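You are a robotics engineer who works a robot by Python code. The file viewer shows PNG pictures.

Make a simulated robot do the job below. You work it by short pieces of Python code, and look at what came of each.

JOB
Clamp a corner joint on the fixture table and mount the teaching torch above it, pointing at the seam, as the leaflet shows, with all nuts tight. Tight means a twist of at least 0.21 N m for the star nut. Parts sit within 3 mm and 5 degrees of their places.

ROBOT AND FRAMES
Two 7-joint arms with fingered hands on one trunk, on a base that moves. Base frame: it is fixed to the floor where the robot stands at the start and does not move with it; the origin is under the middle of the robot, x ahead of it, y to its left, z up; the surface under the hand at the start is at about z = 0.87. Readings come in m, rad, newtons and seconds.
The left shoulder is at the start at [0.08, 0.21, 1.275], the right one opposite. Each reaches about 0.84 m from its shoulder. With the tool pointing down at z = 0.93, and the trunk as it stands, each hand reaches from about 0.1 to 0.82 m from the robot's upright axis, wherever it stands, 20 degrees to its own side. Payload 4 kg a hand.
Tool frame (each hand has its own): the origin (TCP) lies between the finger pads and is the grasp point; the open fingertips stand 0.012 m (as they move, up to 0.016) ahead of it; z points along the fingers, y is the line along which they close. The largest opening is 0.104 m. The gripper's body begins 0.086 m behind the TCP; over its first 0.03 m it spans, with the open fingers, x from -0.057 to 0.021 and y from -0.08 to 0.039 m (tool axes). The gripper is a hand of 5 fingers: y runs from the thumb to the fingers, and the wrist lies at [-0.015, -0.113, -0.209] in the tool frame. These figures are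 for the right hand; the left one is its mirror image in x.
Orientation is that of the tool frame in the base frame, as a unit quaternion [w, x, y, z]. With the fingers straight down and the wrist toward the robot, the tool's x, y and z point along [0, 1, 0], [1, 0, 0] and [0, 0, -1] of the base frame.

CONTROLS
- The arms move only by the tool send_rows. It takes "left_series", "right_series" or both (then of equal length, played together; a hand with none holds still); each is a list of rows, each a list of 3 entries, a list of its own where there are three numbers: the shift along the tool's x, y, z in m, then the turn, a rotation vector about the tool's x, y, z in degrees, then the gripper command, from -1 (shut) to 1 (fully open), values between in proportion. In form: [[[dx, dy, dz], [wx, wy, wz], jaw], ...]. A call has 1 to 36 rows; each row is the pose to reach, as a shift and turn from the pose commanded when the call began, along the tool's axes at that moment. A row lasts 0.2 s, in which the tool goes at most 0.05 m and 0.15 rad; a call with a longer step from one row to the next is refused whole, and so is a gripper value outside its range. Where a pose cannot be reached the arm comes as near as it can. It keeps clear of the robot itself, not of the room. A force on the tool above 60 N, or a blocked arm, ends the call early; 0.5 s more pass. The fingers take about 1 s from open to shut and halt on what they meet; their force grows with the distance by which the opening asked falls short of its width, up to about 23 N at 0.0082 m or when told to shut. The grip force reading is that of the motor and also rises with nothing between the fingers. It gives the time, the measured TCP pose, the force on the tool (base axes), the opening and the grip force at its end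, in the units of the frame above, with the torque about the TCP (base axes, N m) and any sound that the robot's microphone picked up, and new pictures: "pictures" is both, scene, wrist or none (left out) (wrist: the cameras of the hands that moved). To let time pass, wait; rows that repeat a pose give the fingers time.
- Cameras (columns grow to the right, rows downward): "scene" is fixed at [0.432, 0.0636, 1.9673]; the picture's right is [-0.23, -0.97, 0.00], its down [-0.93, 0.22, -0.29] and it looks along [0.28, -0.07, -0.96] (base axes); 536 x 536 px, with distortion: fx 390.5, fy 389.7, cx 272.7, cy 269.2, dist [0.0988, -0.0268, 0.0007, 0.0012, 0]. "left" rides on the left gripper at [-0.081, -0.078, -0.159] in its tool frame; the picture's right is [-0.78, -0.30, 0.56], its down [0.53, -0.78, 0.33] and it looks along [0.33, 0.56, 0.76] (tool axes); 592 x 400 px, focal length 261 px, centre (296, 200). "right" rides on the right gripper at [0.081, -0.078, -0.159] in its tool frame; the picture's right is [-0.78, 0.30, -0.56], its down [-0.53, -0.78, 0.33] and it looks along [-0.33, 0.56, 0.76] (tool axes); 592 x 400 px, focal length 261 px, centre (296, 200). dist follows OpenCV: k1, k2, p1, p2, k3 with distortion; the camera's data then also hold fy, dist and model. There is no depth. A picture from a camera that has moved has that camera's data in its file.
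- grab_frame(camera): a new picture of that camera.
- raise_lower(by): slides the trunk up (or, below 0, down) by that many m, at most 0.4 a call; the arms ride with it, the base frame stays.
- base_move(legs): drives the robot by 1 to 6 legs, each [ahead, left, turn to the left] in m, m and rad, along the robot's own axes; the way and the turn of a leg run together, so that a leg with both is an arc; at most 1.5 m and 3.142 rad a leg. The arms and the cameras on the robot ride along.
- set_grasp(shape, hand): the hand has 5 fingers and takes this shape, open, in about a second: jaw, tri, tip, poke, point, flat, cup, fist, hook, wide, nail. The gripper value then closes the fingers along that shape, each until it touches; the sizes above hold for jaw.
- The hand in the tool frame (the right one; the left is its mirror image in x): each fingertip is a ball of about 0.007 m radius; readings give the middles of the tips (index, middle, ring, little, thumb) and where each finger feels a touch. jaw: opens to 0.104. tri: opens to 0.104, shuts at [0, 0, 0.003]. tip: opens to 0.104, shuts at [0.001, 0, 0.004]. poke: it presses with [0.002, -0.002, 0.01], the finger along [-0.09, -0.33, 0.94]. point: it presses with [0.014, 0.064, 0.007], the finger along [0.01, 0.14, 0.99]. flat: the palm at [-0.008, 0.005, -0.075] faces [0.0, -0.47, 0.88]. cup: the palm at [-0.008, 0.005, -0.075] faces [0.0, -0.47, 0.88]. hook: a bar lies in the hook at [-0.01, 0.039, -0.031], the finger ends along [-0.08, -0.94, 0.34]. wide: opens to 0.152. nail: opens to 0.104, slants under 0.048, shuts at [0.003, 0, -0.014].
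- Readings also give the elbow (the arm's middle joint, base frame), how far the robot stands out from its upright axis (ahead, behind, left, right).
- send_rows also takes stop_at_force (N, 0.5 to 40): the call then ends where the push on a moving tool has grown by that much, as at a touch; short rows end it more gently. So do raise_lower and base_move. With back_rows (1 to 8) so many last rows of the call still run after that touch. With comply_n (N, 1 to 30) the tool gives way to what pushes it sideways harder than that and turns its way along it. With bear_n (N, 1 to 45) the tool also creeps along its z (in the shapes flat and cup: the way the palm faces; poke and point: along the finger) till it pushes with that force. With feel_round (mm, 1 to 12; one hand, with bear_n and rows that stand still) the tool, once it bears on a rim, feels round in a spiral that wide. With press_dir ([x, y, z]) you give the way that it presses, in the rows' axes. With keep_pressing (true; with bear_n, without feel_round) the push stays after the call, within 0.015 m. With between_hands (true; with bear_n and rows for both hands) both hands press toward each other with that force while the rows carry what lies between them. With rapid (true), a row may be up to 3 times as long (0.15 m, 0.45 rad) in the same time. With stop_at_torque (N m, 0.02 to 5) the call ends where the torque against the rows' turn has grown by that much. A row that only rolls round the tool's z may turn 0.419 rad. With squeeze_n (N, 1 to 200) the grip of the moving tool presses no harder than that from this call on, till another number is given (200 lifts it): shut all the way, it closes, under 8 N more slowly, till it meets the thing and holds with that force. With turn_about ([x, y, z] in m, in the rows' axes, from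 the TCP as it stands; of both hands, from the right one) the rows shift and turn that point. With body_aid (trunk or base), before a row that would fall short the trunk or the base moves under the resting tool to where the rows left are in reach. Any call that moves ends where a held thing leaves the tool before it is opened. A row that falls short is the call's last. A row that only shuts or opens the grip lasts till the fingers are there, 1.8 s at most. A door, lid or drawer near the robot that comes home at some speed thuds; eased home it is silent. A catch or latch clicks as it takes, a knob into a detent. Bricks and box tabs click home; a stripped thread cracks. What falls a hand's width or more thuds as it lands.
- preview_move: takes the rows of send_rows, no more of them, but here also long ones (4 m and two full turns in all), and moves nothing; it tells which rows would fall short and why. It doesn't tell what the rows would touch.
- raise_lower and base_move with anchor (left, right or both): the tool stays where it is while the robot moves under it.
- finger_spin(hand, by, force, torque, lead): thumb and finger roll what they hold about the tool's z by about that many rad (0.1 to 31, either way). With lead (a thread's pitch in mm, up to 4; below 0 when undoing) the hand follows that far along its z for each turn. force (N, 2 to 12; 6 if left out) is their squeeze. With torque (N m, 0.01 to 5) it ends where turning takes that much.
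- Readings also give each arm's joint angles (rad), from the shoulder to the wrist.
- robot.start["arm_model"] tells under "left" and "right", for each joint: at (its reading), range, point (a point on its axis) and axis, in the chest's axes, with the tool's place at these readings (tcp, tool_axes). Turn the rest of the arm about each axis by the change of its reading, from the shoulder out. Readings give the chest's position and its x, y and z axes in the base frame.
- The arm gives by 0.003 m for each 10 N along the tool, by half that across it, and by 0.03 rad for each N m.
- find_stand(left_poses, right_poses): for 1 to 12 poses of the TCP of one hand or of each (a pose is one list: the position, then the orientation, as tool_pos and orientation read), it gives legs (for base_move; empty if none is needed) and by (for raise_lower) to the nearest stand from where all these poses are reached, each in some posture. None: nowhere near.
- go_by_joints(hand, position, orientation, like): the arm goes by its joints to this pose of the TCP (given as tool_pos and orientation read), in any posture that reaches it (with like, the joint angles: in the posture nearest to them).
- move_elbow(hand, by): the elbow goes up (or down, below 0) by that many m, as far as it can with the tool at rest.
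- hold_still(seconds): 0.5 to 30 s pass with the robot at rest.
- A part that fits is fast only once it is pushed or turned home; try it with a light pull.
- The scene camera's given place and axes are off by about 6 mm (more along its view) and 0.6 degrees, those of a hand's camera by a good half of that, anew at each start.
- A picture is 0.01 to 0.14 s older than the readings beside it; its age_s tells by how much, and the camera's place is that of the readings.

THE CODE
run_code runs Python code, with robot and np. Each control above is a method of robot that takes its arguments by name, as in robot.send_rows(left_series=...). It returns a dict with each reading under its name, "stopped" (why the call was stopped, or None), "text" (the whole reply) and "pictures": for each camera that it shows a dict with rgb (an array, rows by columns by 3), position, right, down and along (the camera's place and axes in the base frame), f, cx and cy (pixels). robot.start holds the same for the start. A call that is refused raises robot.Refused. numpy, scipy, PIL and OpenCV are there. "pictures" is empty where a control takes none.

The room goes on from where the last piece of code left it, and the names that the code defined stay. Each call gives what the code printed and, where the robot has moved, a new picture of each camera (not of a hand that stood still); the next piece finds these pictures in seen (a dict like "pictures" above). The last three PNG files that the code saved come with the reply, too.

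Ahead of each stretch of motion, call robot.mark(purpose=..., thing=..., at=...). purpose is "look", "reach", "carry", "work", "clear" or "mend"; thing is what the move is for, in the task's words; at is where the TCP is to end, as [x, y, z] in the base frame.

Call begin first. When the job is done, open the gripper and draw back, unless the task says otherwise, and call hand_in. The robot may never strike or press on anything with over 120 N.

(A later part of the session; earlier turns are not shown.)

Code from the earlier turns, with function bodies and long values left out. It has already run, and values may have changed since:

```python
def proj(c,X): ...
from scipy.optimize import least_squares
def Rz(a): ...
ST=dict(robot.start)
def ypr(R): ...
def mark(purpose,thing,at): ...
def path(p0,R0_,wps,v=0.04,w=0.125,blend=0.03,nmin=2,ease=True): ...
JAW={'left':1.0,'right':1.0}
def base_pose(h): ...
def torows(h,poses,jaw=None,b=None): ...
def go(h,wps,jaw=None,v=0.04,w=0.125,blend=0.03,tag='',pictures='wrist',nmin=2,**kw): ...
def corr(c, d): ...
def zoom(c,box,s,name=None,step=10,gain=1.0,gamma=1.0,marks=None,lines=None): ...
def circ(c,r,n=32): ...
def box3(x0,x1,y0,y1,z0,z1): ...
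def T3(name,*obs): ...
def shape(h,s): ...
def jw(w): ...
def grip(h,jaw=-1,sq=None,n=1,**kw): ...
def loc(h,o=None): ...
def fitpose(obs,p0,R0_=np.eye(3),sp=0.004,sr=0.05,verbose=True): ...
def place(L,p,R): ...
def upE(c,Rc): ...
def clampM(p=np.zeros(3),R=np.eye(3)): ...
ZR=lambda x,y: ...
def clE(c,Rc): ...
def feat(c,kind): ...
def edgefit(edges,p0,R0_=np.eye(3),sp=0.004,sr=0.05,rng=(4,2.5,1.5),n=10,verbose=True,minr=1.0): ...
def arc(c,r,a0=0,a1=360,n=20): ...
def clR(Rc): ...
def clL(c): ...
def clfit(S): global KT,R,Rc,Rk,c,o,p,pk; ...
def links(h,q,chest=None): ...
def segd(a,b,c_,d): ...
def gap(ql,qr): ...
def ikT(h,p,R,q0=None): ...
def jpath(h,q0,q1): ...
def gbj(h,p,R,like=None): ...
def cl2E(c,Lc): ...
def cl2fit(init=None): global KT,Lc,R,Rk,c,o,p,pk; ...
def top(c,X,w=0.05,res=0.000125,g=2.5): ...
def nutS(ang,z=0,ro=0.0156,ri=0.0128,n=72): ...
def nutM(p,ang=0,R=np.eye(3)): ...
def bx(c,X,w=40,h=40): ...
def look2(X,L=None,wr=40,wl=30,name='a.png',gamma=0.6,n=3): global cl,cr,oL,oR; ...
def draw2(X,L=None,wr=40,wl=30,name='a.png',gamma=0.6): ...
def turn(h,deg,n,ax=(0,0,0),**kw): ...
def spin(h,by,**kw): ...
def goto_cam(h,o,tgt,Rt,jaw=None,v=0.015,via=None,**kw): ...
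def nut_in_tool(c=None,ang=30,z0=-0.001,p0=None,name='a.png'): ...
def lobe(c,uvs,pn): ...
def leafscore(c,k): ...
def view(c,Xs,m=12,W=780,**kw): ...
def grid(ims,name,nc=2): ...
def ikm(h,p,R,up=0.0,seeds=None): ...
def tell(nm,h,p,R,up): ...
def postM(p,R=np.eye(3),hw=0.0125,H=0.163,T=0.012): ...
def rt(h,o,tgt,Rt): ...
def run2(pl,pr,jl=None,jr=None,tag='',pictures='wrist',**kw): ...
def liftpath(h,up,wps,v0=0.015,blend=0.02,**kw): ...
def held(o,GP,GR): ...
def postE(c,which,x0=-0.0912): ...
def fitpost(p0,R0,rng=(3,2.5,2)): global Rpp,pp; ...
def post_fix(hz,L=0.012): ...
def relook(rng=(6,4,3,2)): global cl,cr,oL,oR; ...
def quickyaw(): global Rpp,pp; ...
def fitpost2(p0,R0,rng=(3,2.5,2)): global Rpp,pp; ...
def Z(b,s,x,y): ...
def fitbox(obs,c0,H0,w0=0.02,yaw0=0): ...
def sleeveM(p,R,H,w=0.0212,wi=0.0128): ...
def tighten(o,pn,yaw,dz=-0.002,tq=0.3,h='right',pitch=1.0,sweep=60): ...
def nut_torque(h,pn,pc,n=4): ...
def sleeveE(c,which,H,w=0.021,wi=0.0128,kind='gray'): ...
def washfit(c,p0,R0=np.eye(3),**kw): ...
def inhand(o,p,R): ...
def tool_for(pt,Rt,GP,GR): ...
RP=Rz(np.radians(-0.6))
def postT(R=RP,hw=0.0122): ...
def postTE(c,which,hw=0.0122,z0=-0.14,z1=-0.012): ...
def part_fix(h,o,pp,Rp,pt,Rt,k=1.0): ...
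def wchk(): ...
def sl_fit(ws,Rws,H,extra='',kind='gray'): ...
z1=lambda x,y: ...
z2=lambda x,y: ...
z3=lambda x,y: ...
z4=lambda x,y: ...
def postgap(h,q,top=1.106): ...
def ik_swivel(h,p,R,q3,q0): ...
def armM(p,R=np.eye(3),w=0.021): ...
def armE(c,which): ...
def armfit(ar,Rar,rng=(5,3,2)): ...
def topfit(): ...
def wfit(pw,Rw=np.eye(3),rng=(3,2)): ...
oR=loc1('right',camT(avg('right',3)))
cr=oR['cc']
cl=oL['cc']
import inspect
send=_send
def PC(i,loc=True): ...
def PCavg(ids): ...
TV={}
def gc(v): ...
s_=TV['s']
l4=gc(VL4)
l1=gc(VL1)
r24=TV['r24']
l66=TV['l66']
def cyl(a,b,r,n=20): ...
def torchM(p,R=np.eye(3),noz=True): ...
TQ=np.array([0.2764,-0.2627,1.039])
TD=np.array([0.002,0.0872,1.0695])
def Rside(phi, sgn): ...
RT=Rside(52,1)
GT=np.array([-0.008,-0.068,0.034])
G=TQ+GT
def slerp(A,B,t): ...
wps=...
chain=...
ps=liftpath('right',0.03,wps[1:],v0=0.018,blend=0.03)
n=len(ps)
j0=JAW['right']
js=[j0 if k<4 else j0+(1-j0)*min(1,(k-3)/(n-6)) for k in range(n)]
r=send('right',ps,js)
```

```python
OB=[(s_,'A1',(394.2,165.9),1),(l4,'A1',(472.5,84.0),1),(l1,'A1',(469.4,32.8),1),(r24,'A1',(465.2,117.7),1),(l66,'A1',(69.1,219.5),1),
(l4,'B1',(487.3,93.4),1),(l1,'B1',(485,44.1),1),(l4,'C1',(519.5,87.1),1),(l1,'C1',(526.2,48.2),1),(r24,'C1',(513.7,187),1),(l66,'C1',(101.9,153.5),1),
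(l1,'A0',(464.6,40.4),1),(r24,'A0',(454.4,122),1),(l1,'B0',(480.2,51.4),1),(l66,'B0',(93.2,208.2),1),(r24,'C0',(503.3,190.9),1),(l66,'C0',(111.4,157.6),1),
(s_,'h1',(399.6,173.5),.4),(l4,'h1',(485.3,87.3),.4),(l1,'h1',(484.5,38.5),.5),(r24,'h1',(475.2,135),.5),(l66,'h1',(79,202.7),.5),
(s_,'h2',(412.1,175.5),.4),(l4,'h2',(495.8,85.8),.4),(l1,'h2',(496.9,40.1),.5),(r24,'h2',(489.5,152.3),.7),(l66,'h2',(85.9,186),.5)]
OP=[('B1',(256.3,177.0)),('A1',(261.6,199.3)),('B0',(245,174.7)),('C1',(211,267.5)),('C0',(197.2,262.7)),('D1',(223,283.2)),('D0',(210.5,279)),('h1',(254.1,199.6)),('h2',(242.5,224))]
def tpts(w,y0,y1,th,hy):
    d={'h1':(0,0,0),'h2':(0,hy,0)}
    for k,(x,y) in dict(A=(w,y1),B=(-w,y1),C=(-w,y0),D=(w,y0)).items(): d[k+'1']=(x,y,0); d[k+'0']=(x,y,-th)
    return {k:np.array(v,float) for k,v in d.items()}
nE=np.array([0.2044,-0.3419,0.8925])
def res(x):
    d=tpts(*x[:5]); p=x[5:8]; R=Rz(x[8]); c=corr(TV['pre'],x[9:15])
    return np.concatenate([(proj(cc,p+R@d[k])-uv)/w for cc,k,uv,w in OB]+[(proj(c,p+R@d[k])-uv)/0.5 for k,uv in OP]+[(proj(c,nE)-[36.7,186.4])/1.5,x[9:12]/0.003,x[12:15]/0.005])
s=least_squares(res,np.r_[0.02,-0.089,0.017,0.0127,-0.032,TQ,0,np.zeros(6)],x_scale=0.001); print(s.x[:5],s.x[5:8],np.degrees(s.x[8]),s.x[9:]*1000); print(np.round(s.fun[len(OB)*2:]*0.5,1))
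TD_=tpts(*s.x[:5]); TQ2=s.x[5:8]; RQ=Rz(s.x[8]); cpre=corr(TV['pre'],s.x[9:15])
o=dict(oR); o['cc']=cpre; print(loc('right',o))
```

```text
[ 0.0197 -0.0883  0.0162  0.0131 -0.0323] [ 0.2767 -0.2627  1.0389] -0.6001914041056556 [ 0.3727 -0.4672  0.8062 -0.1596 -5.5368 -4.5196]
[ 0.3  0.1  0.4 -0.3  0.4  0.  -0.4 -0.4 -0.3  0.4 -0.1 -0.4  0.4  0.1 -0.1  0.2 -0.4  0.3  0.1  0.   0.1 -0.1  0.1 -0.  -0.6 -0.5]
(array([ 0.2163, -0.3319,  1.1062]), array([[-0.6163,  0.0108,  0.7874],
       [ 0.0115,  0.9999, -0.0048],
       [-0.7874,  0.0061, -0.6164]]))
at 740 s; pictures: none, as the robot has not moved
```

```python
oR=dict(oR); oR['cc']=cpre; oR['pose']=loc('right',oR)
GT=np.array([-0.008,-0.0683,0.034]); G=TQ2+RQ@GT; RG=RQ@RT
mark('reach','teaching torch',G)
r=goto_cam('right',oR,G+[0,0.0015,0],RG,jaw=jw(0.062),v=0.02)
def torchM(p,R=np.eye(3),noz=True):
    hw,hy,hz=0.0172,-0.0683,0.088
    L=box3(-0.0197,0.0197,-0.0883,0.0162,-0.0131,0)+[circ([0,0,0],0.0045),circ([0,-0.0323,0],0.0045)]
    L+=box3(-hw,hw,hy-hw,hy+hw,0,hz)+[circ([0,hy,0.106],0.015),circ([0,hy,0.117],0.008)]
    if noz:
        d=np.array([0,-1,-1])/2**.5; t=np.array([0,-0.144,-0.148])
        L+=cyl(t-d*0.063,t-d*0.015,0.012)+[np.array([[0,hy,-0.0127],t-d*((hy+0.144)*2**.5),t])]
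    return place(L,np.array(p),R)
look2(TQ2+[0,-0.05,0.02],torchM(TQ2,RQ),wr=120,wl=50)
```

```text
t741.6 right p [ 0.2679 -0.3292  1.0757] ypr [ 89.5  -0.4 -52. ] F [-0.5 -0.1  0.2] M [ 0.   -0.01  0.02] w 0.0612 gf 0.1 q [ 0.48  0.96 -0.12  0.72  1.09 -1.27 -2.41] stop: None
    right joints allow a turn about the tool's z of: [6.283, -1.571]
    meas-cmd mm [-0.1  1.5  1.9]  fk-cmd [-2.8  2.1  4.5]
  loc1 n=0 [ 0.2667 -0.3293  1.0736] [ 89.51  -0.38 -51.88] d [0. 0. 0. 0. 0. 0.]
  loc1 n=8 [0.0206 0.293  1.1093] [ -5.25   2.19 -42.01] d [-0.4  1.4  0.2  0.5  0.1  0.2]
at 742 s; pictures: scene, right, a.png
```

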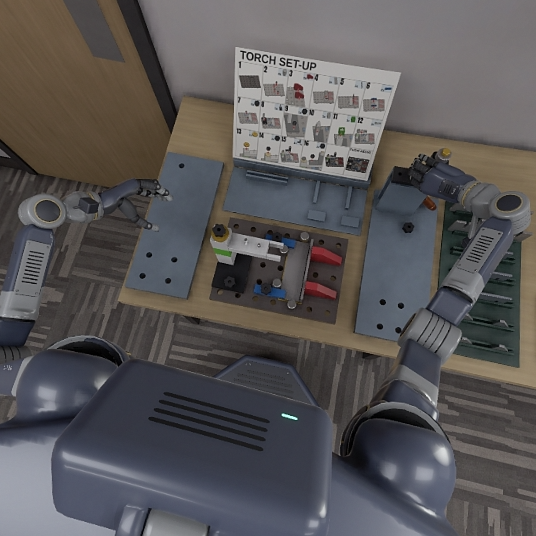

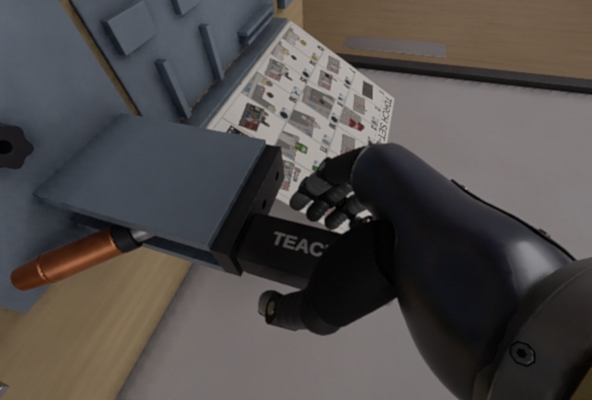

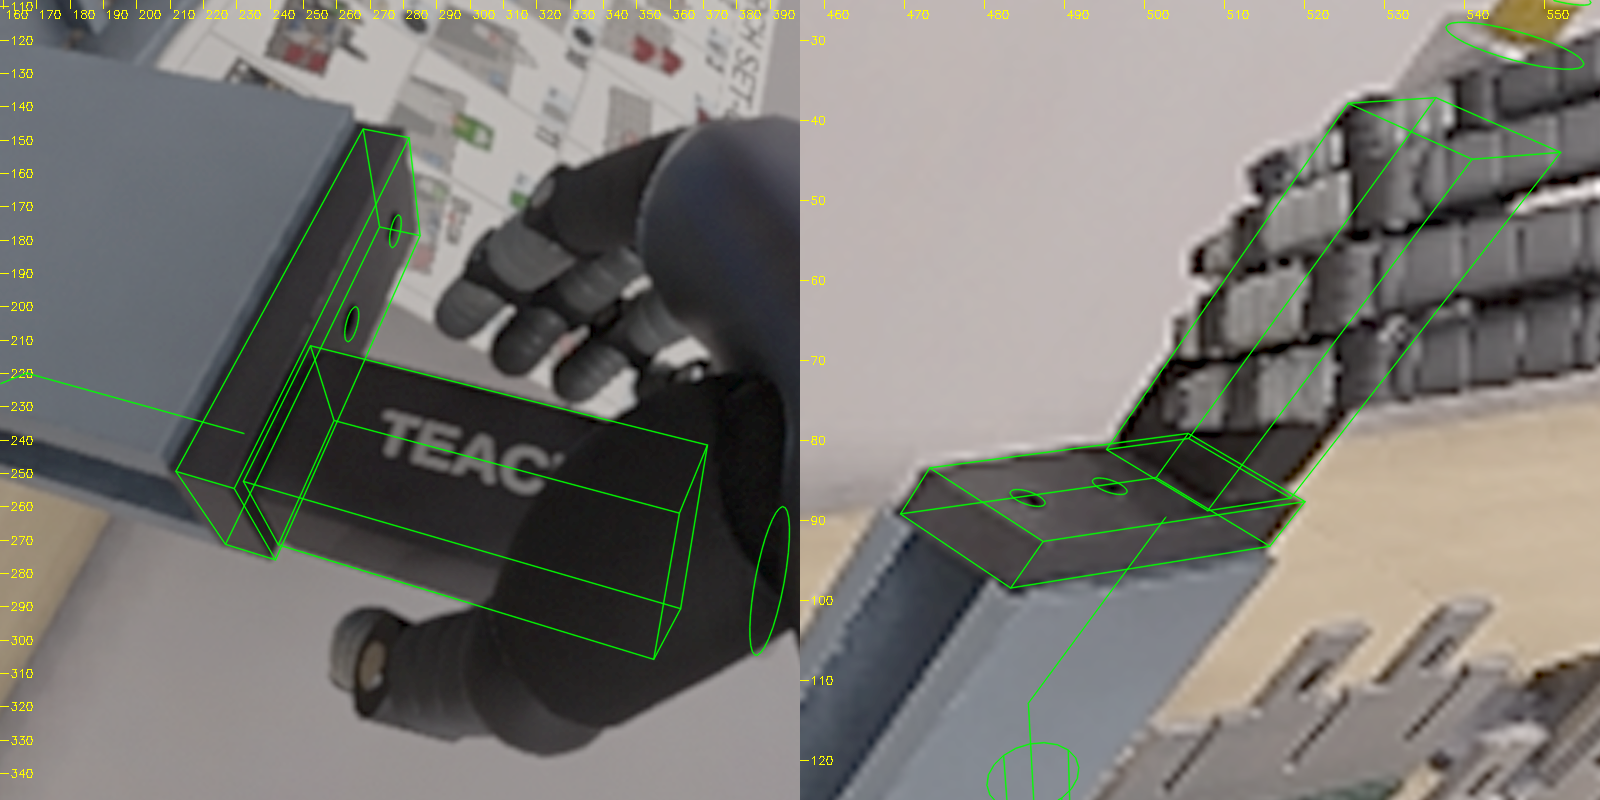

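```python
def torchE(c):
    d=TD_; E=[]
    for a,b in (('B1','A1'),('B0','B1'),('B0','C0'),('C0','C1'),('C1','D1'),('D0','D1'),('C0','D0')): E.append((c,'L',d[a],d[b]))
    E.append((c,'L',d['A1'],d['A1']+[0,-0.05,0]))
    return E
zoom(cr,(200,135,300,285),7,'a.png',gamma=0.5)
pc,Rc=oR['pose']
for t in ST['right_fingertips']: print(np.round(RQ.T@(pc+Rc@np.array(t)-TQ2)-[0,-0.0683,0],4))
```

```text
[-0.0095  0.0396  0.0275]
[0.0011 0.0395 0.0409]
[0.0074 0.0411 0.0562]
[0.007  0.0428 0.0748]
[-0.007  -0.0378  0.0332]
at 742 s; pictures: a.png
```

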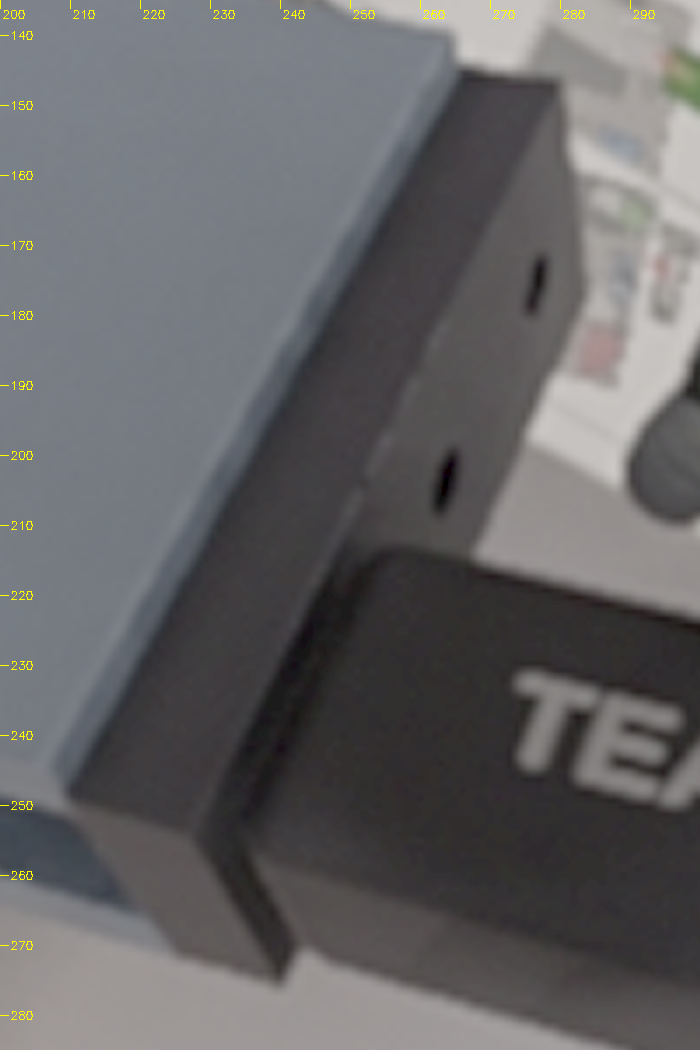

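```python
P0={'B1':(279.6,146.8),'A1':(283.6,177.5),'B0':(266.3,144.7),'C1':(228.3,254.8),'C0':(209.5,248.8),'D1':(240.2,276),'D0':(225,271.7),'h1':(276.6,175.5),'h2':(263.8,203.4)}
pt_,Rt_=fitpose([(cr,TD_[k],uv) for k,uv in P0.items()],TQ2,RQ)
for t in ST['right_fingertips']: print(np.round(Rt_.T@(pc+Rc@np.array(t)-pt_)-[0,-0.0683,0],4))
GP0,GR0=inhand(oR,pt_,Rt_)
mark('reach','teaching torch',G)
r=grip('right',-1,sq=20)
look2(TQ2+[0,-0.05,0.02],torchM(*held(oR,GP0,GR0)),wr=120,wl=50)
def torchE(c):
    d=TD_; E=[]
    for a,b in (('B1','A1'),('B0','B1'),('B0','C0'),('C0','C1'),('D0','D1'),('C0','D0')): E.append((c,'gray',d[a],d[b]))
    E.append((c,'gray',d['A1'],d['A1']+[0,-0.05,0]))
    return E
```

```text
fit [ 0.2731 -0.2641  1.0386] rot deg [-0.74  0.26 -0.78] res [ 0.7  0.2 -0.  -0.4 -0.1 -0.3 -0.4 -0.6  0.3  0.3  0.3  0.2  0.1 -0.1 -0.3  0.2 -0.5  0.6]
[-0.0059  0.0407  0.0274]
[0.0047 0.0404 0.0409]
[0.0109 0.0419 0.0562]
[0.0104 0.0434 0.0748]
[-0.0031 -0.0367  0.0321]
t744.0 right p [ 0.2682 -0.3289  1.0756] ypr [ 89.6  -0.4 -51.9] F [ 0.2 -0.6  0.2] M [-0.05 -0.   -0.01] w 0.0328 gf 20.0 q [ 0.48  0.96 -0.12  0.72  1.08 -1.27 -2.41] stop: None
    left_mean force: [0.17, 0.09, -0.04] | right_mean force: [0.27, 0.11, 0.11] | right_touch: [[0.0056, 0.0173, 0.0039], [-0.0106, 0.0179, 0.004], [-0.0277, 0.0168, 0.0003], -, [0.0002, -0.0202, 0.0027]] | right joints allow a turn about the tool's z of: [6.283, -1.745]
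    meas-cmd mm [0.1 1.2 1.1]  fk-cmd [-2.4  1.5  1.6]
    tips [[0.0062, 0.0218, 0.0045], [-0.0107, 0.0232, 0.0032], [-0.0282, 0.0223, 0.0004], [-0.0431, 0.0409, -0.0122], [0.0011, -0.0246, 0.0031]]
  loc1 n=0 [ 0.2682 -0.3293  1.0729] [ 89.47  -0.48 -51.78] d [0. 0. 0. 0. 0. 0.]
  loc1 n=9 [0.0207 0.293  1.1093] [ -5.24   2.2  -42.  ] d [-0.2  1.6 -0.   0.1  0.3  0.2]
at 744 s; pictures: scene, right, a.png
```

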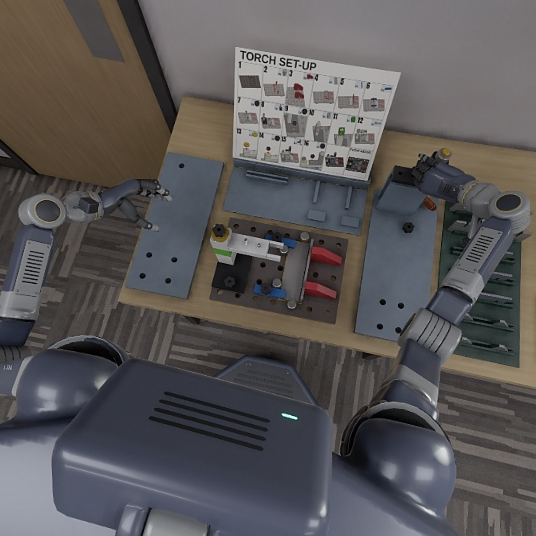

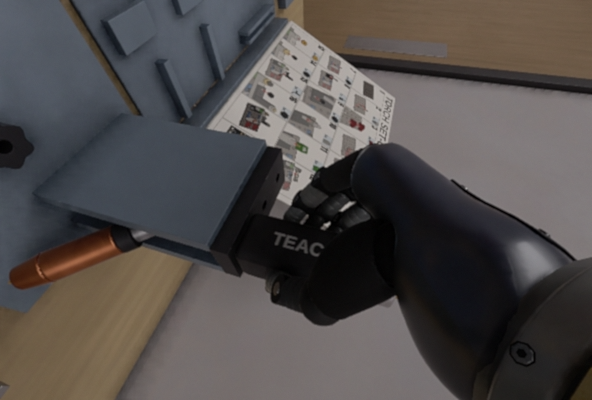

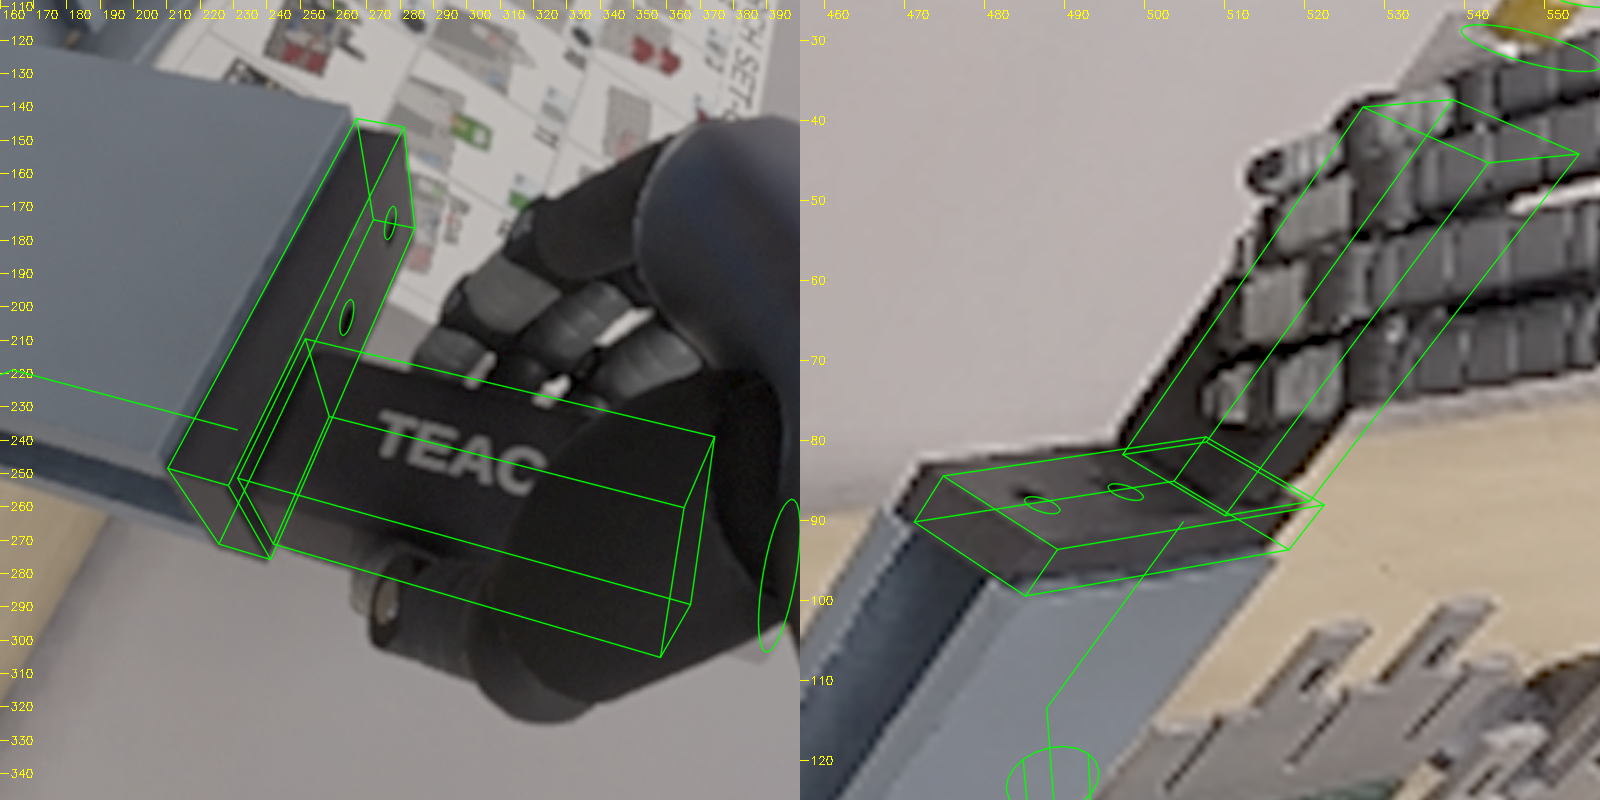

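```python
mark('carry','teaching torch',TD+GT)
p,R=base_pose('right')
r=go('right',[(p+[0,-0.003,0.025],R)],v=0.012,nmin=4)
relook(); pt_,Rt_=held(oR,GP0,GR0)
pt2,Rt2=edgefit(torchE(cr),pt_,Rt_)
print('in hand change',np.round((inhand(oR,pt2,Rt2)[0]-GP0)*1000,1))
draw2(pt_+[0,-0.05,-0.03],torchM(pt_,Rt_),wr=170,wl=60)
```

```text
t745.3 right p [ 0.2684 -0.3344  1.1001] ypr [ 89.5  -0.4 -51.9] F [ 0.9  0.5 -5.4] M [0.   0.07 0.03] w 0.0318 gf 19.8 q [ 0.49  0.98 -0.12  0.76  1.07 -1.31 -2.35] stop: None
    right_touch: [[0.0064, 0.0183, 0.0045], [-0.0095, 0.017, 0.0038], [-0.0272, 0.0167, -0.0001], -, [0.0015, -0.02, 0.0027]] | right joints allow a turn about the tool's z of: [6.283, -1.396]
    meas-cmd mm [ 0.3 -1.4  0.4]  fk-cmd [-3.3  0.1  2.8]
  loc1 n=0 [ 0.2683 -0.3343  1.0995] [ 89.43  -0.35 -51.71] d [0. 0. 0. 0. 0. 0.]
  loc1 n=9 [0.021  0.2926 1.1094] [ -5.25   2.17 -41.97] d [-1.1  0.7  0.2 -0.1 -0.2  0.1]
edgefit [ 0.2757 -0.2689  1.0663] rot deg [ 1.54 -0.31 -2.25] sd [0.3 0.2 0.2] [0.2 0.4 0.2] res [(10, -0.1), (10, 0.0), (10, -0.1), (9, -0.2), (10, -0.0), (10, 0.1), (9, 0.0)]
in hand change [-2.1  0.2 -0.3]
at 745 s; pictures: scene, right, a.png
```

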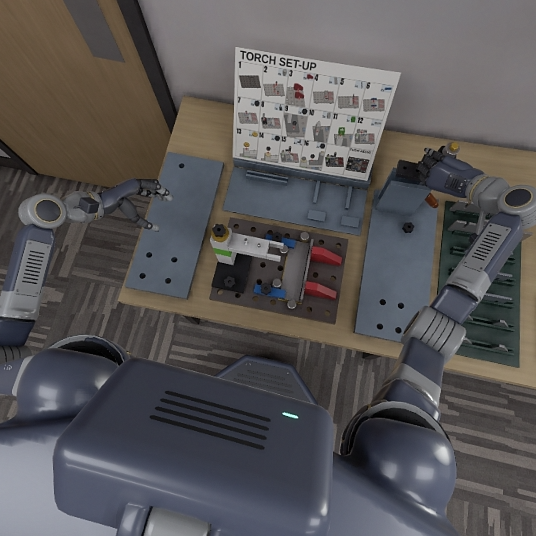

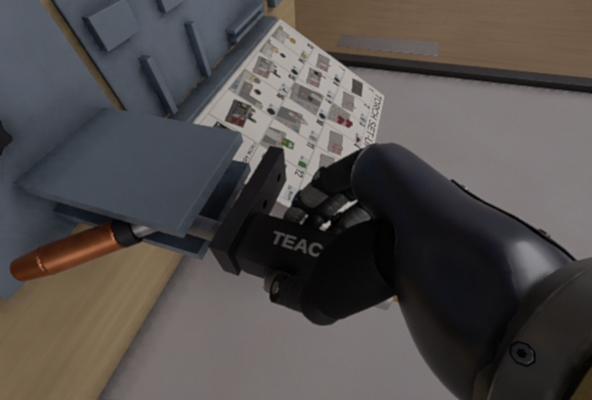

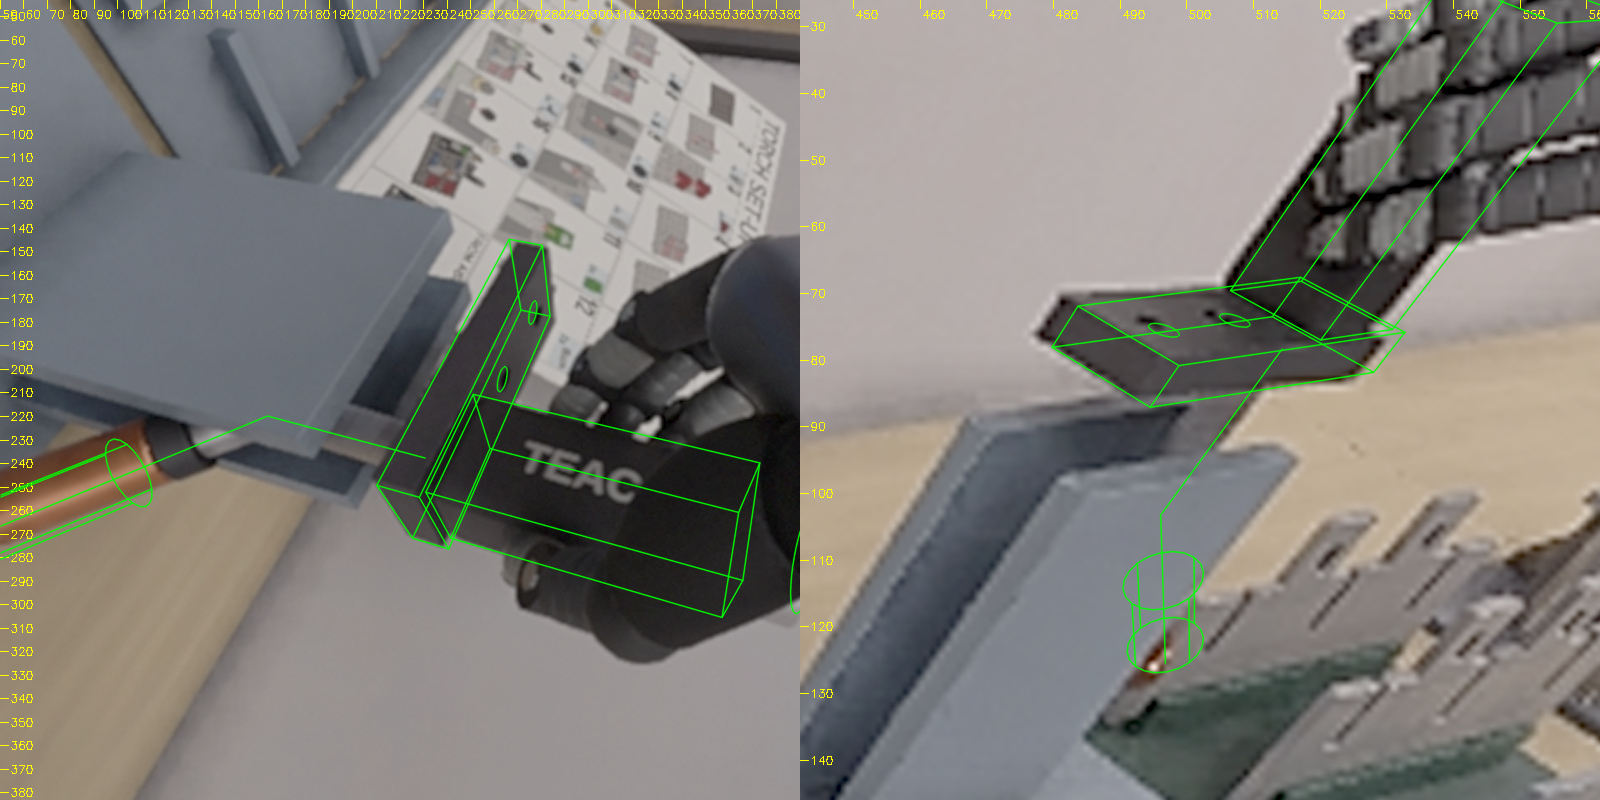

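```python
GP1,GR1=inhand(oR,pt2,Rt2)
p,R=base_pose('right')
ph,Rh=tool_for(TD+[0,-0.042,0.058],RP,GP1,GR1); print(ph,ypr(Rh))
wps=[(p+[0,-0.035,0.055],R),(p+[-0.08,-0.035,0.085],R),(np.array([0.06,-0.22,1.20]),Rh),(ph+[0.003,-0.05,0.02],Rh),(ph,Rh)]
ps=path(p,R,wps,v=0.03,blend=0.02); print(len(ps))
r0=robot.preview_move(right_series=torows('right',ps)); print(r0['text'][:200])
if 'every row' in r0['text']:
    mark('carry','teaching torch',TD+GT)
    r=send('right',ps)
    relook(); pt_,Rt_=held(oR,GP1,GR1)
    AMP=np.array([0.0026,0.1499,1.0348])
    draw2(pt_+[0,-0.03,-0.04],torchM(pt_,Rt_)+armM(AMP,RP),wr=170,wl=90)
```

```text
[-0.0034 -0.0194  1.1625] [ 91.087   -1.8871 -51.3856]
21
every row is in reach
right fingertips at the last pose, as now bent (base frame): [[0.741, -0.028, 1.155], [0.751, -0.032, 1.169], [0.758, -0.034, 1.185], [0.766, -0.016, 1.203], [0.724, -0.071, 1.16
t750.6 right p [-0.0033 -0.0194  1.1626] ypr [ 91.1  -1.8 -51.6] F [ 0.6  0.9 -5.4] M [0.01 0.08 0.  ] w 0.0315 gf 20.2 q [ 0.13  0.28 -0.55  2.22  0.4  -1.43 -1.28] stop: None
    right_touch: [[0.006, 0.0189, 0.0041], [-0.0101, 0.0178, 0.0042], [-0.0268, 0.0166, -0.0003], -, [0.0, -0.0201, 0.0026]] | right joints allow a turn about the tool's z of: [2.094, -4.014]
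    meas-cmd mm [0.1 0.1 0.1]  fk-cmd [-3.1  0.4  1. ]
  loc1 n=3 [-0.0035 -0.0186  1.1625] [ 91.08  -1.83 -51.4 ] d [ 2.   0.1  2.1  0.3 -0.9 -0.1]
  loc1 n=9 [0.0207 0.2936 1.1091] [ -5.23   2.18 -42.01] d [ 0.  -0.1  0.7 -0.5  0.6  0.1]
at 751 s; pictures: scene, right, a.png
```

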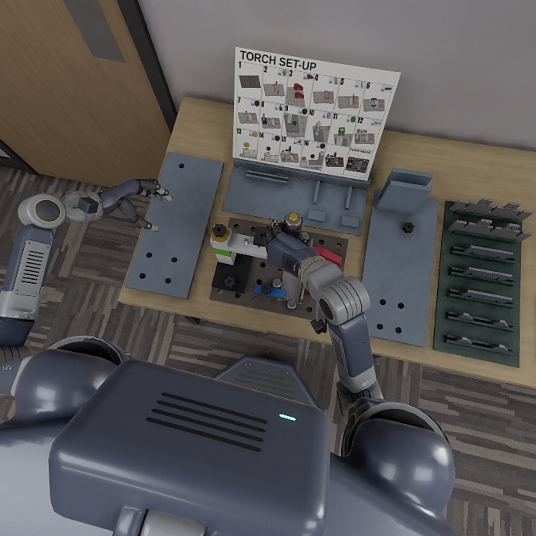

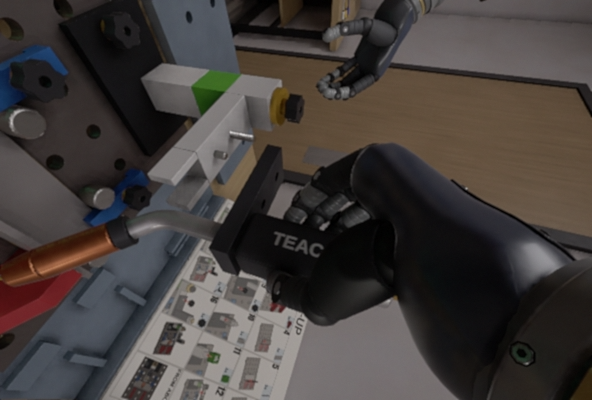

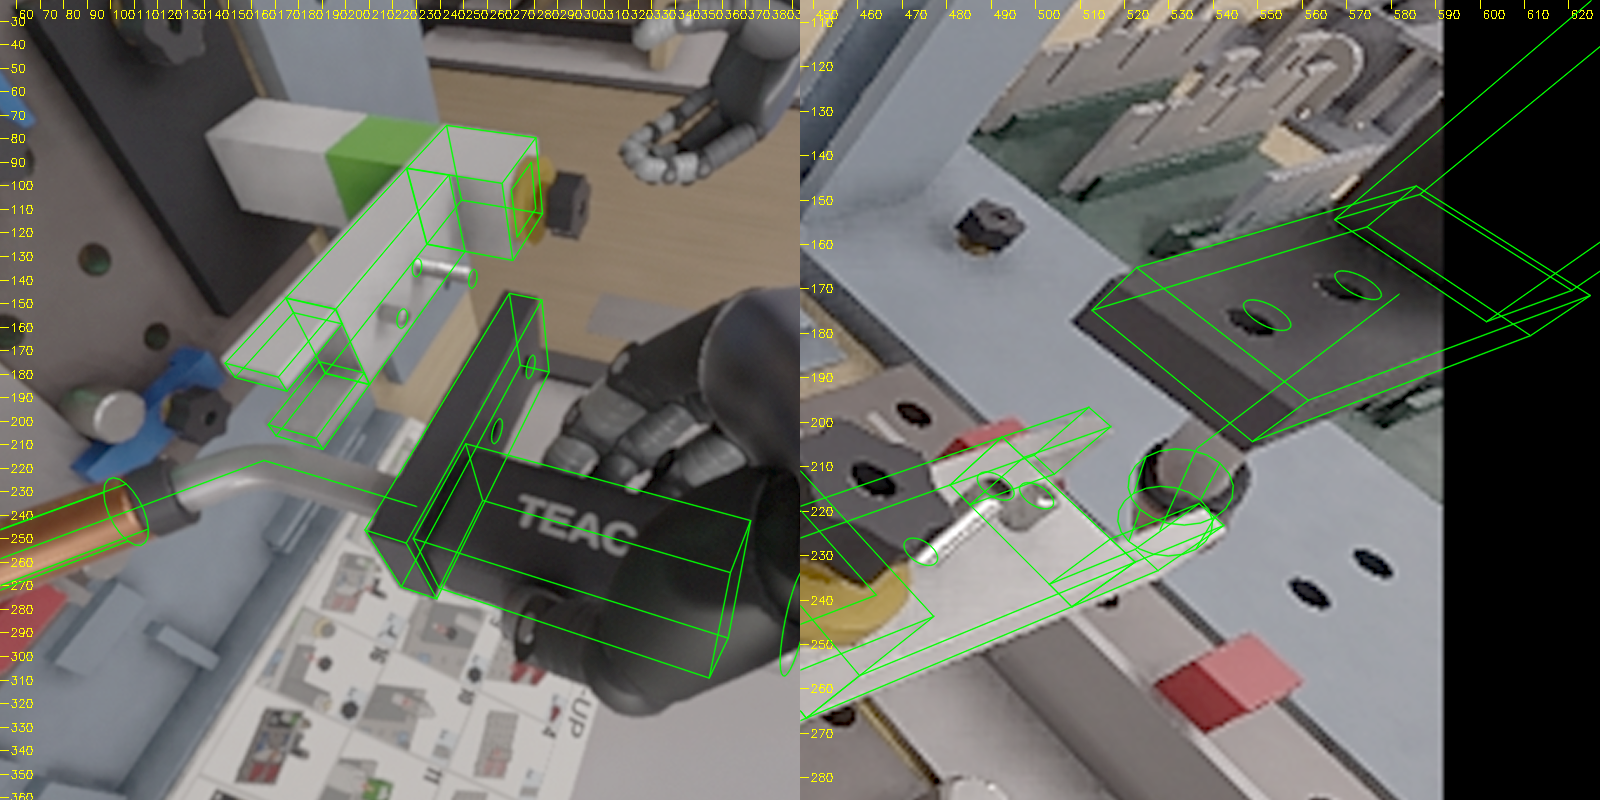

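```python
grid([zoom(cl,(502,145,592,235),800/90,gamma=0.6),zoom(cl,(455,190,515,250),800/60,gamma=0.8),zoom(cr,(205,120,295,210),800/90,gamma=0.6),zoom(cr,(195,200,285,290),800/90,gamma=0.5)],'a.png')
```

```text
at 751 s; pictures: a.png
```

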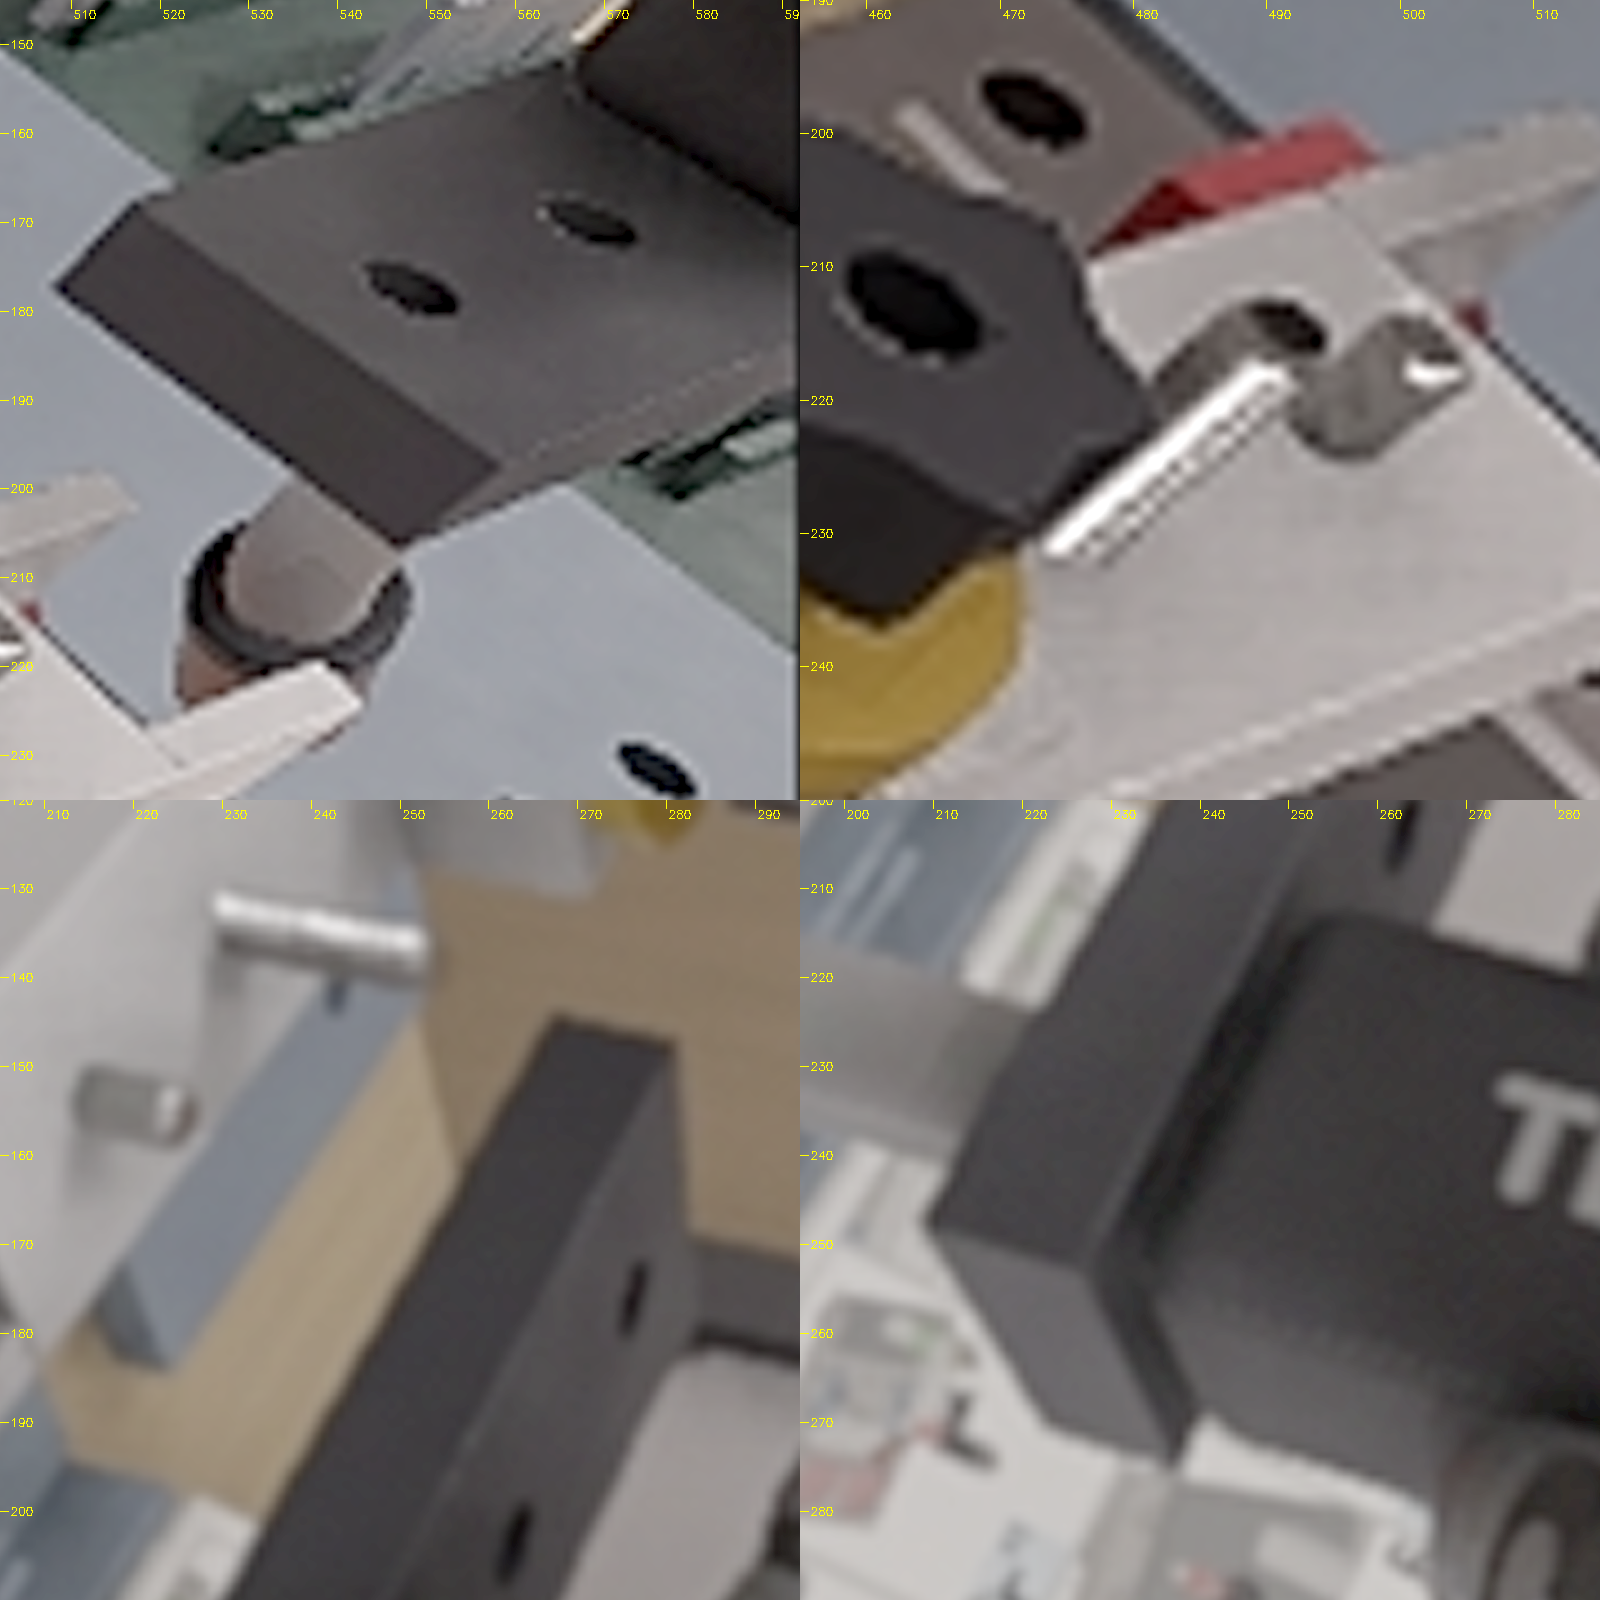

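```python
sT=T3('stud top',(cl,(491.2,214.9)),(cr,(252.8,137.2)))
T3('stud base',(cl,(474.5,230)),(cr,(229.4,133.3)))
dT=T3('dowel top',(cl,(502.1,215.9)),(cr,(226.1,155.7)))
T3('dowel base',(cl,(495.5,221.5)),(cr,(214.9,153.5)))
PL={'A1':(517.2,167.5),'A0':(508,177.4),'B1':(558.2,197.6),'B0':(546.8,206.9),'h1':(548.2,177.5),'h2':(568.4,170.1)}
PR={'B0':(267.5,144),'B1':(281,147.1),'A1':(283.4,177.4),'h1':(276.3,175.9),'h2':(262.8,203.6),'C0':(208.9,247.6),'C1':(227.3,253.1),'D1':(237.2,275.1),'D0':(222,270.3)}
for k in PL:
    if k in PR: T3(k,(cl,PL[k]),(cr,PR[k]))
pt2,Rt2=fitpose([(cl,TD_[k],uv) for k,uv in PL.items()]+[(cr,TD_[k],uv) for k,uv in PR.items()],pt_,Rt_)
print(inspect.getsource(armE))
pa,Ra=edgefit(armE(cl)+armE(cr),AMP,RP) if True else (0,0)
```

```text
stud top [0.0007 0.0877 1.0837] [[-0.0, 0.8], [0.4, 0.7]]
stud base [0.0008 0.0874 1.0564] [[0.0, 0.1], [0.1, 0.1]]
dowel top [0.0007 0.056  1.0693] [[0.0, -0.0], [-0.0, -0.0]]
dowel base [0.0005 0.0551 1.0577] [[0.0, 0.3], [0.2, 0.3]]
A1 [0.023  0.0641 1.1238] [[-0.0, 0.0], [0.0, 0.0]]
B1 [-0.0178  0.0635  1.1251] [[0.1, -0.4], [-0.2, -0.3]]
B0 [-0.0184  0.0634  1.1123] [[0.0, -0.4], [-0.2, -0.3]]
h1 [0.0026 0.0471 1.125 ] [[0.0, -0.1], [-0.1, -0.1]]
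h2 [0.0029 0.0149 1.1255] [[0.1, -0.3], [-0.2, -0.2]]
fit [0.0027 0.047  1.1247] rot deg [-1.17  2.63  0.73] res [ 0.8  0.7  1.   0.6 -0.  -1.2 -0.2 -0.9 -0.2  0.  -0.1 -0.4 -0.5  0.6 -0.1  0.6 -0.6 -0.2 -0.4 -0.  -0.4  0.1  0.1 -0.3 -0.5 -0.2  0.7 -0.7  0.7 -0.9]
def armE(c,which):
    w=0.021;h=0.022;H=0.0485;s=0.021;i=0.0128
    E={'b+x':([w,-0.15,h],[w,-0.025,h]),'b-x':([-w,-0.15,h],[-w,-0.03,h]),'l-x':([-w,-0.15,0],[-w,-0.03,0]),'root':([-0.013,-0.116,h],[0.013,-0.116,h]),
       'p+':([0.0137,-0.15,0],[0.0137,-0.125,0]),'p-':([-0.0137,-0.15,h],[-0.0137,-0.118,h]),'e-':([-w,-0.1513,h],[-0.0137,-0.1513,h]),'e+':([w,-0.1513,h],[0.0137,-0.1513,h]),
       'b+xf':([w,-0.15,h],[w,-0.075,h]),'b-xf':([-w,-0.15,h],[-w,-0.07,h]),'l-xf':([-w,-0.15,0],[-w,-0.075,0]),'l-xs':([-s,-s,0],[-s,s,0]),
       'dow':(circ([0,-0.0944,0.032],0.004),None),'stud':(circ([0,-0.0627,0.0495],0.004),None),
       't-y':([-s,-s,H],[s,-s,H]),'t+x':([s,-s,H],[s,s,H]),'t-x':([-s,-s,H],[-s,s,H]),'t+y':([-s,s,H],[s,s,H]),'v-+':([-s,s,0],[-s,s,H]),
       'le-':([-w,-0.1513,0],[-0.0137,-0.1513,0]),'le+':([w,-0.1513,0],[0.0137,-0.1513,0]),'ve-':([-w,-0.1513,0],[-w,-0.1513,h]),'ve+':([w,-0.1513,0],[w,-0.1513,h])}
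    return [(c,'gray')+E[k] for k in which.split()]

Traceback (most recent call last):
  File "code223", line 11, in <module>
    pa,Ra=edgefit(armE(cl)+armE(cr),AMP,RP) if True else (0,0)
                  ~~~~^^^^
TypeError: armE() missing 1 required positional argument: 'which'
at 751 s; pictures: none, as the robot has not moved
```

```python
grid([zoom(cr,(90,190,190,290),8,gamma=0.7),zoom(cl,(515,190,560,235),800/45,gamma=0.8)],'a.png')
grid([zoom(cr,(0,120,300,320),5,gamma=0.6,lines=torchM(pt2,Rt2))],'b.png',1)
```

```text
at 751 s; pictures: a.png, b.png
```

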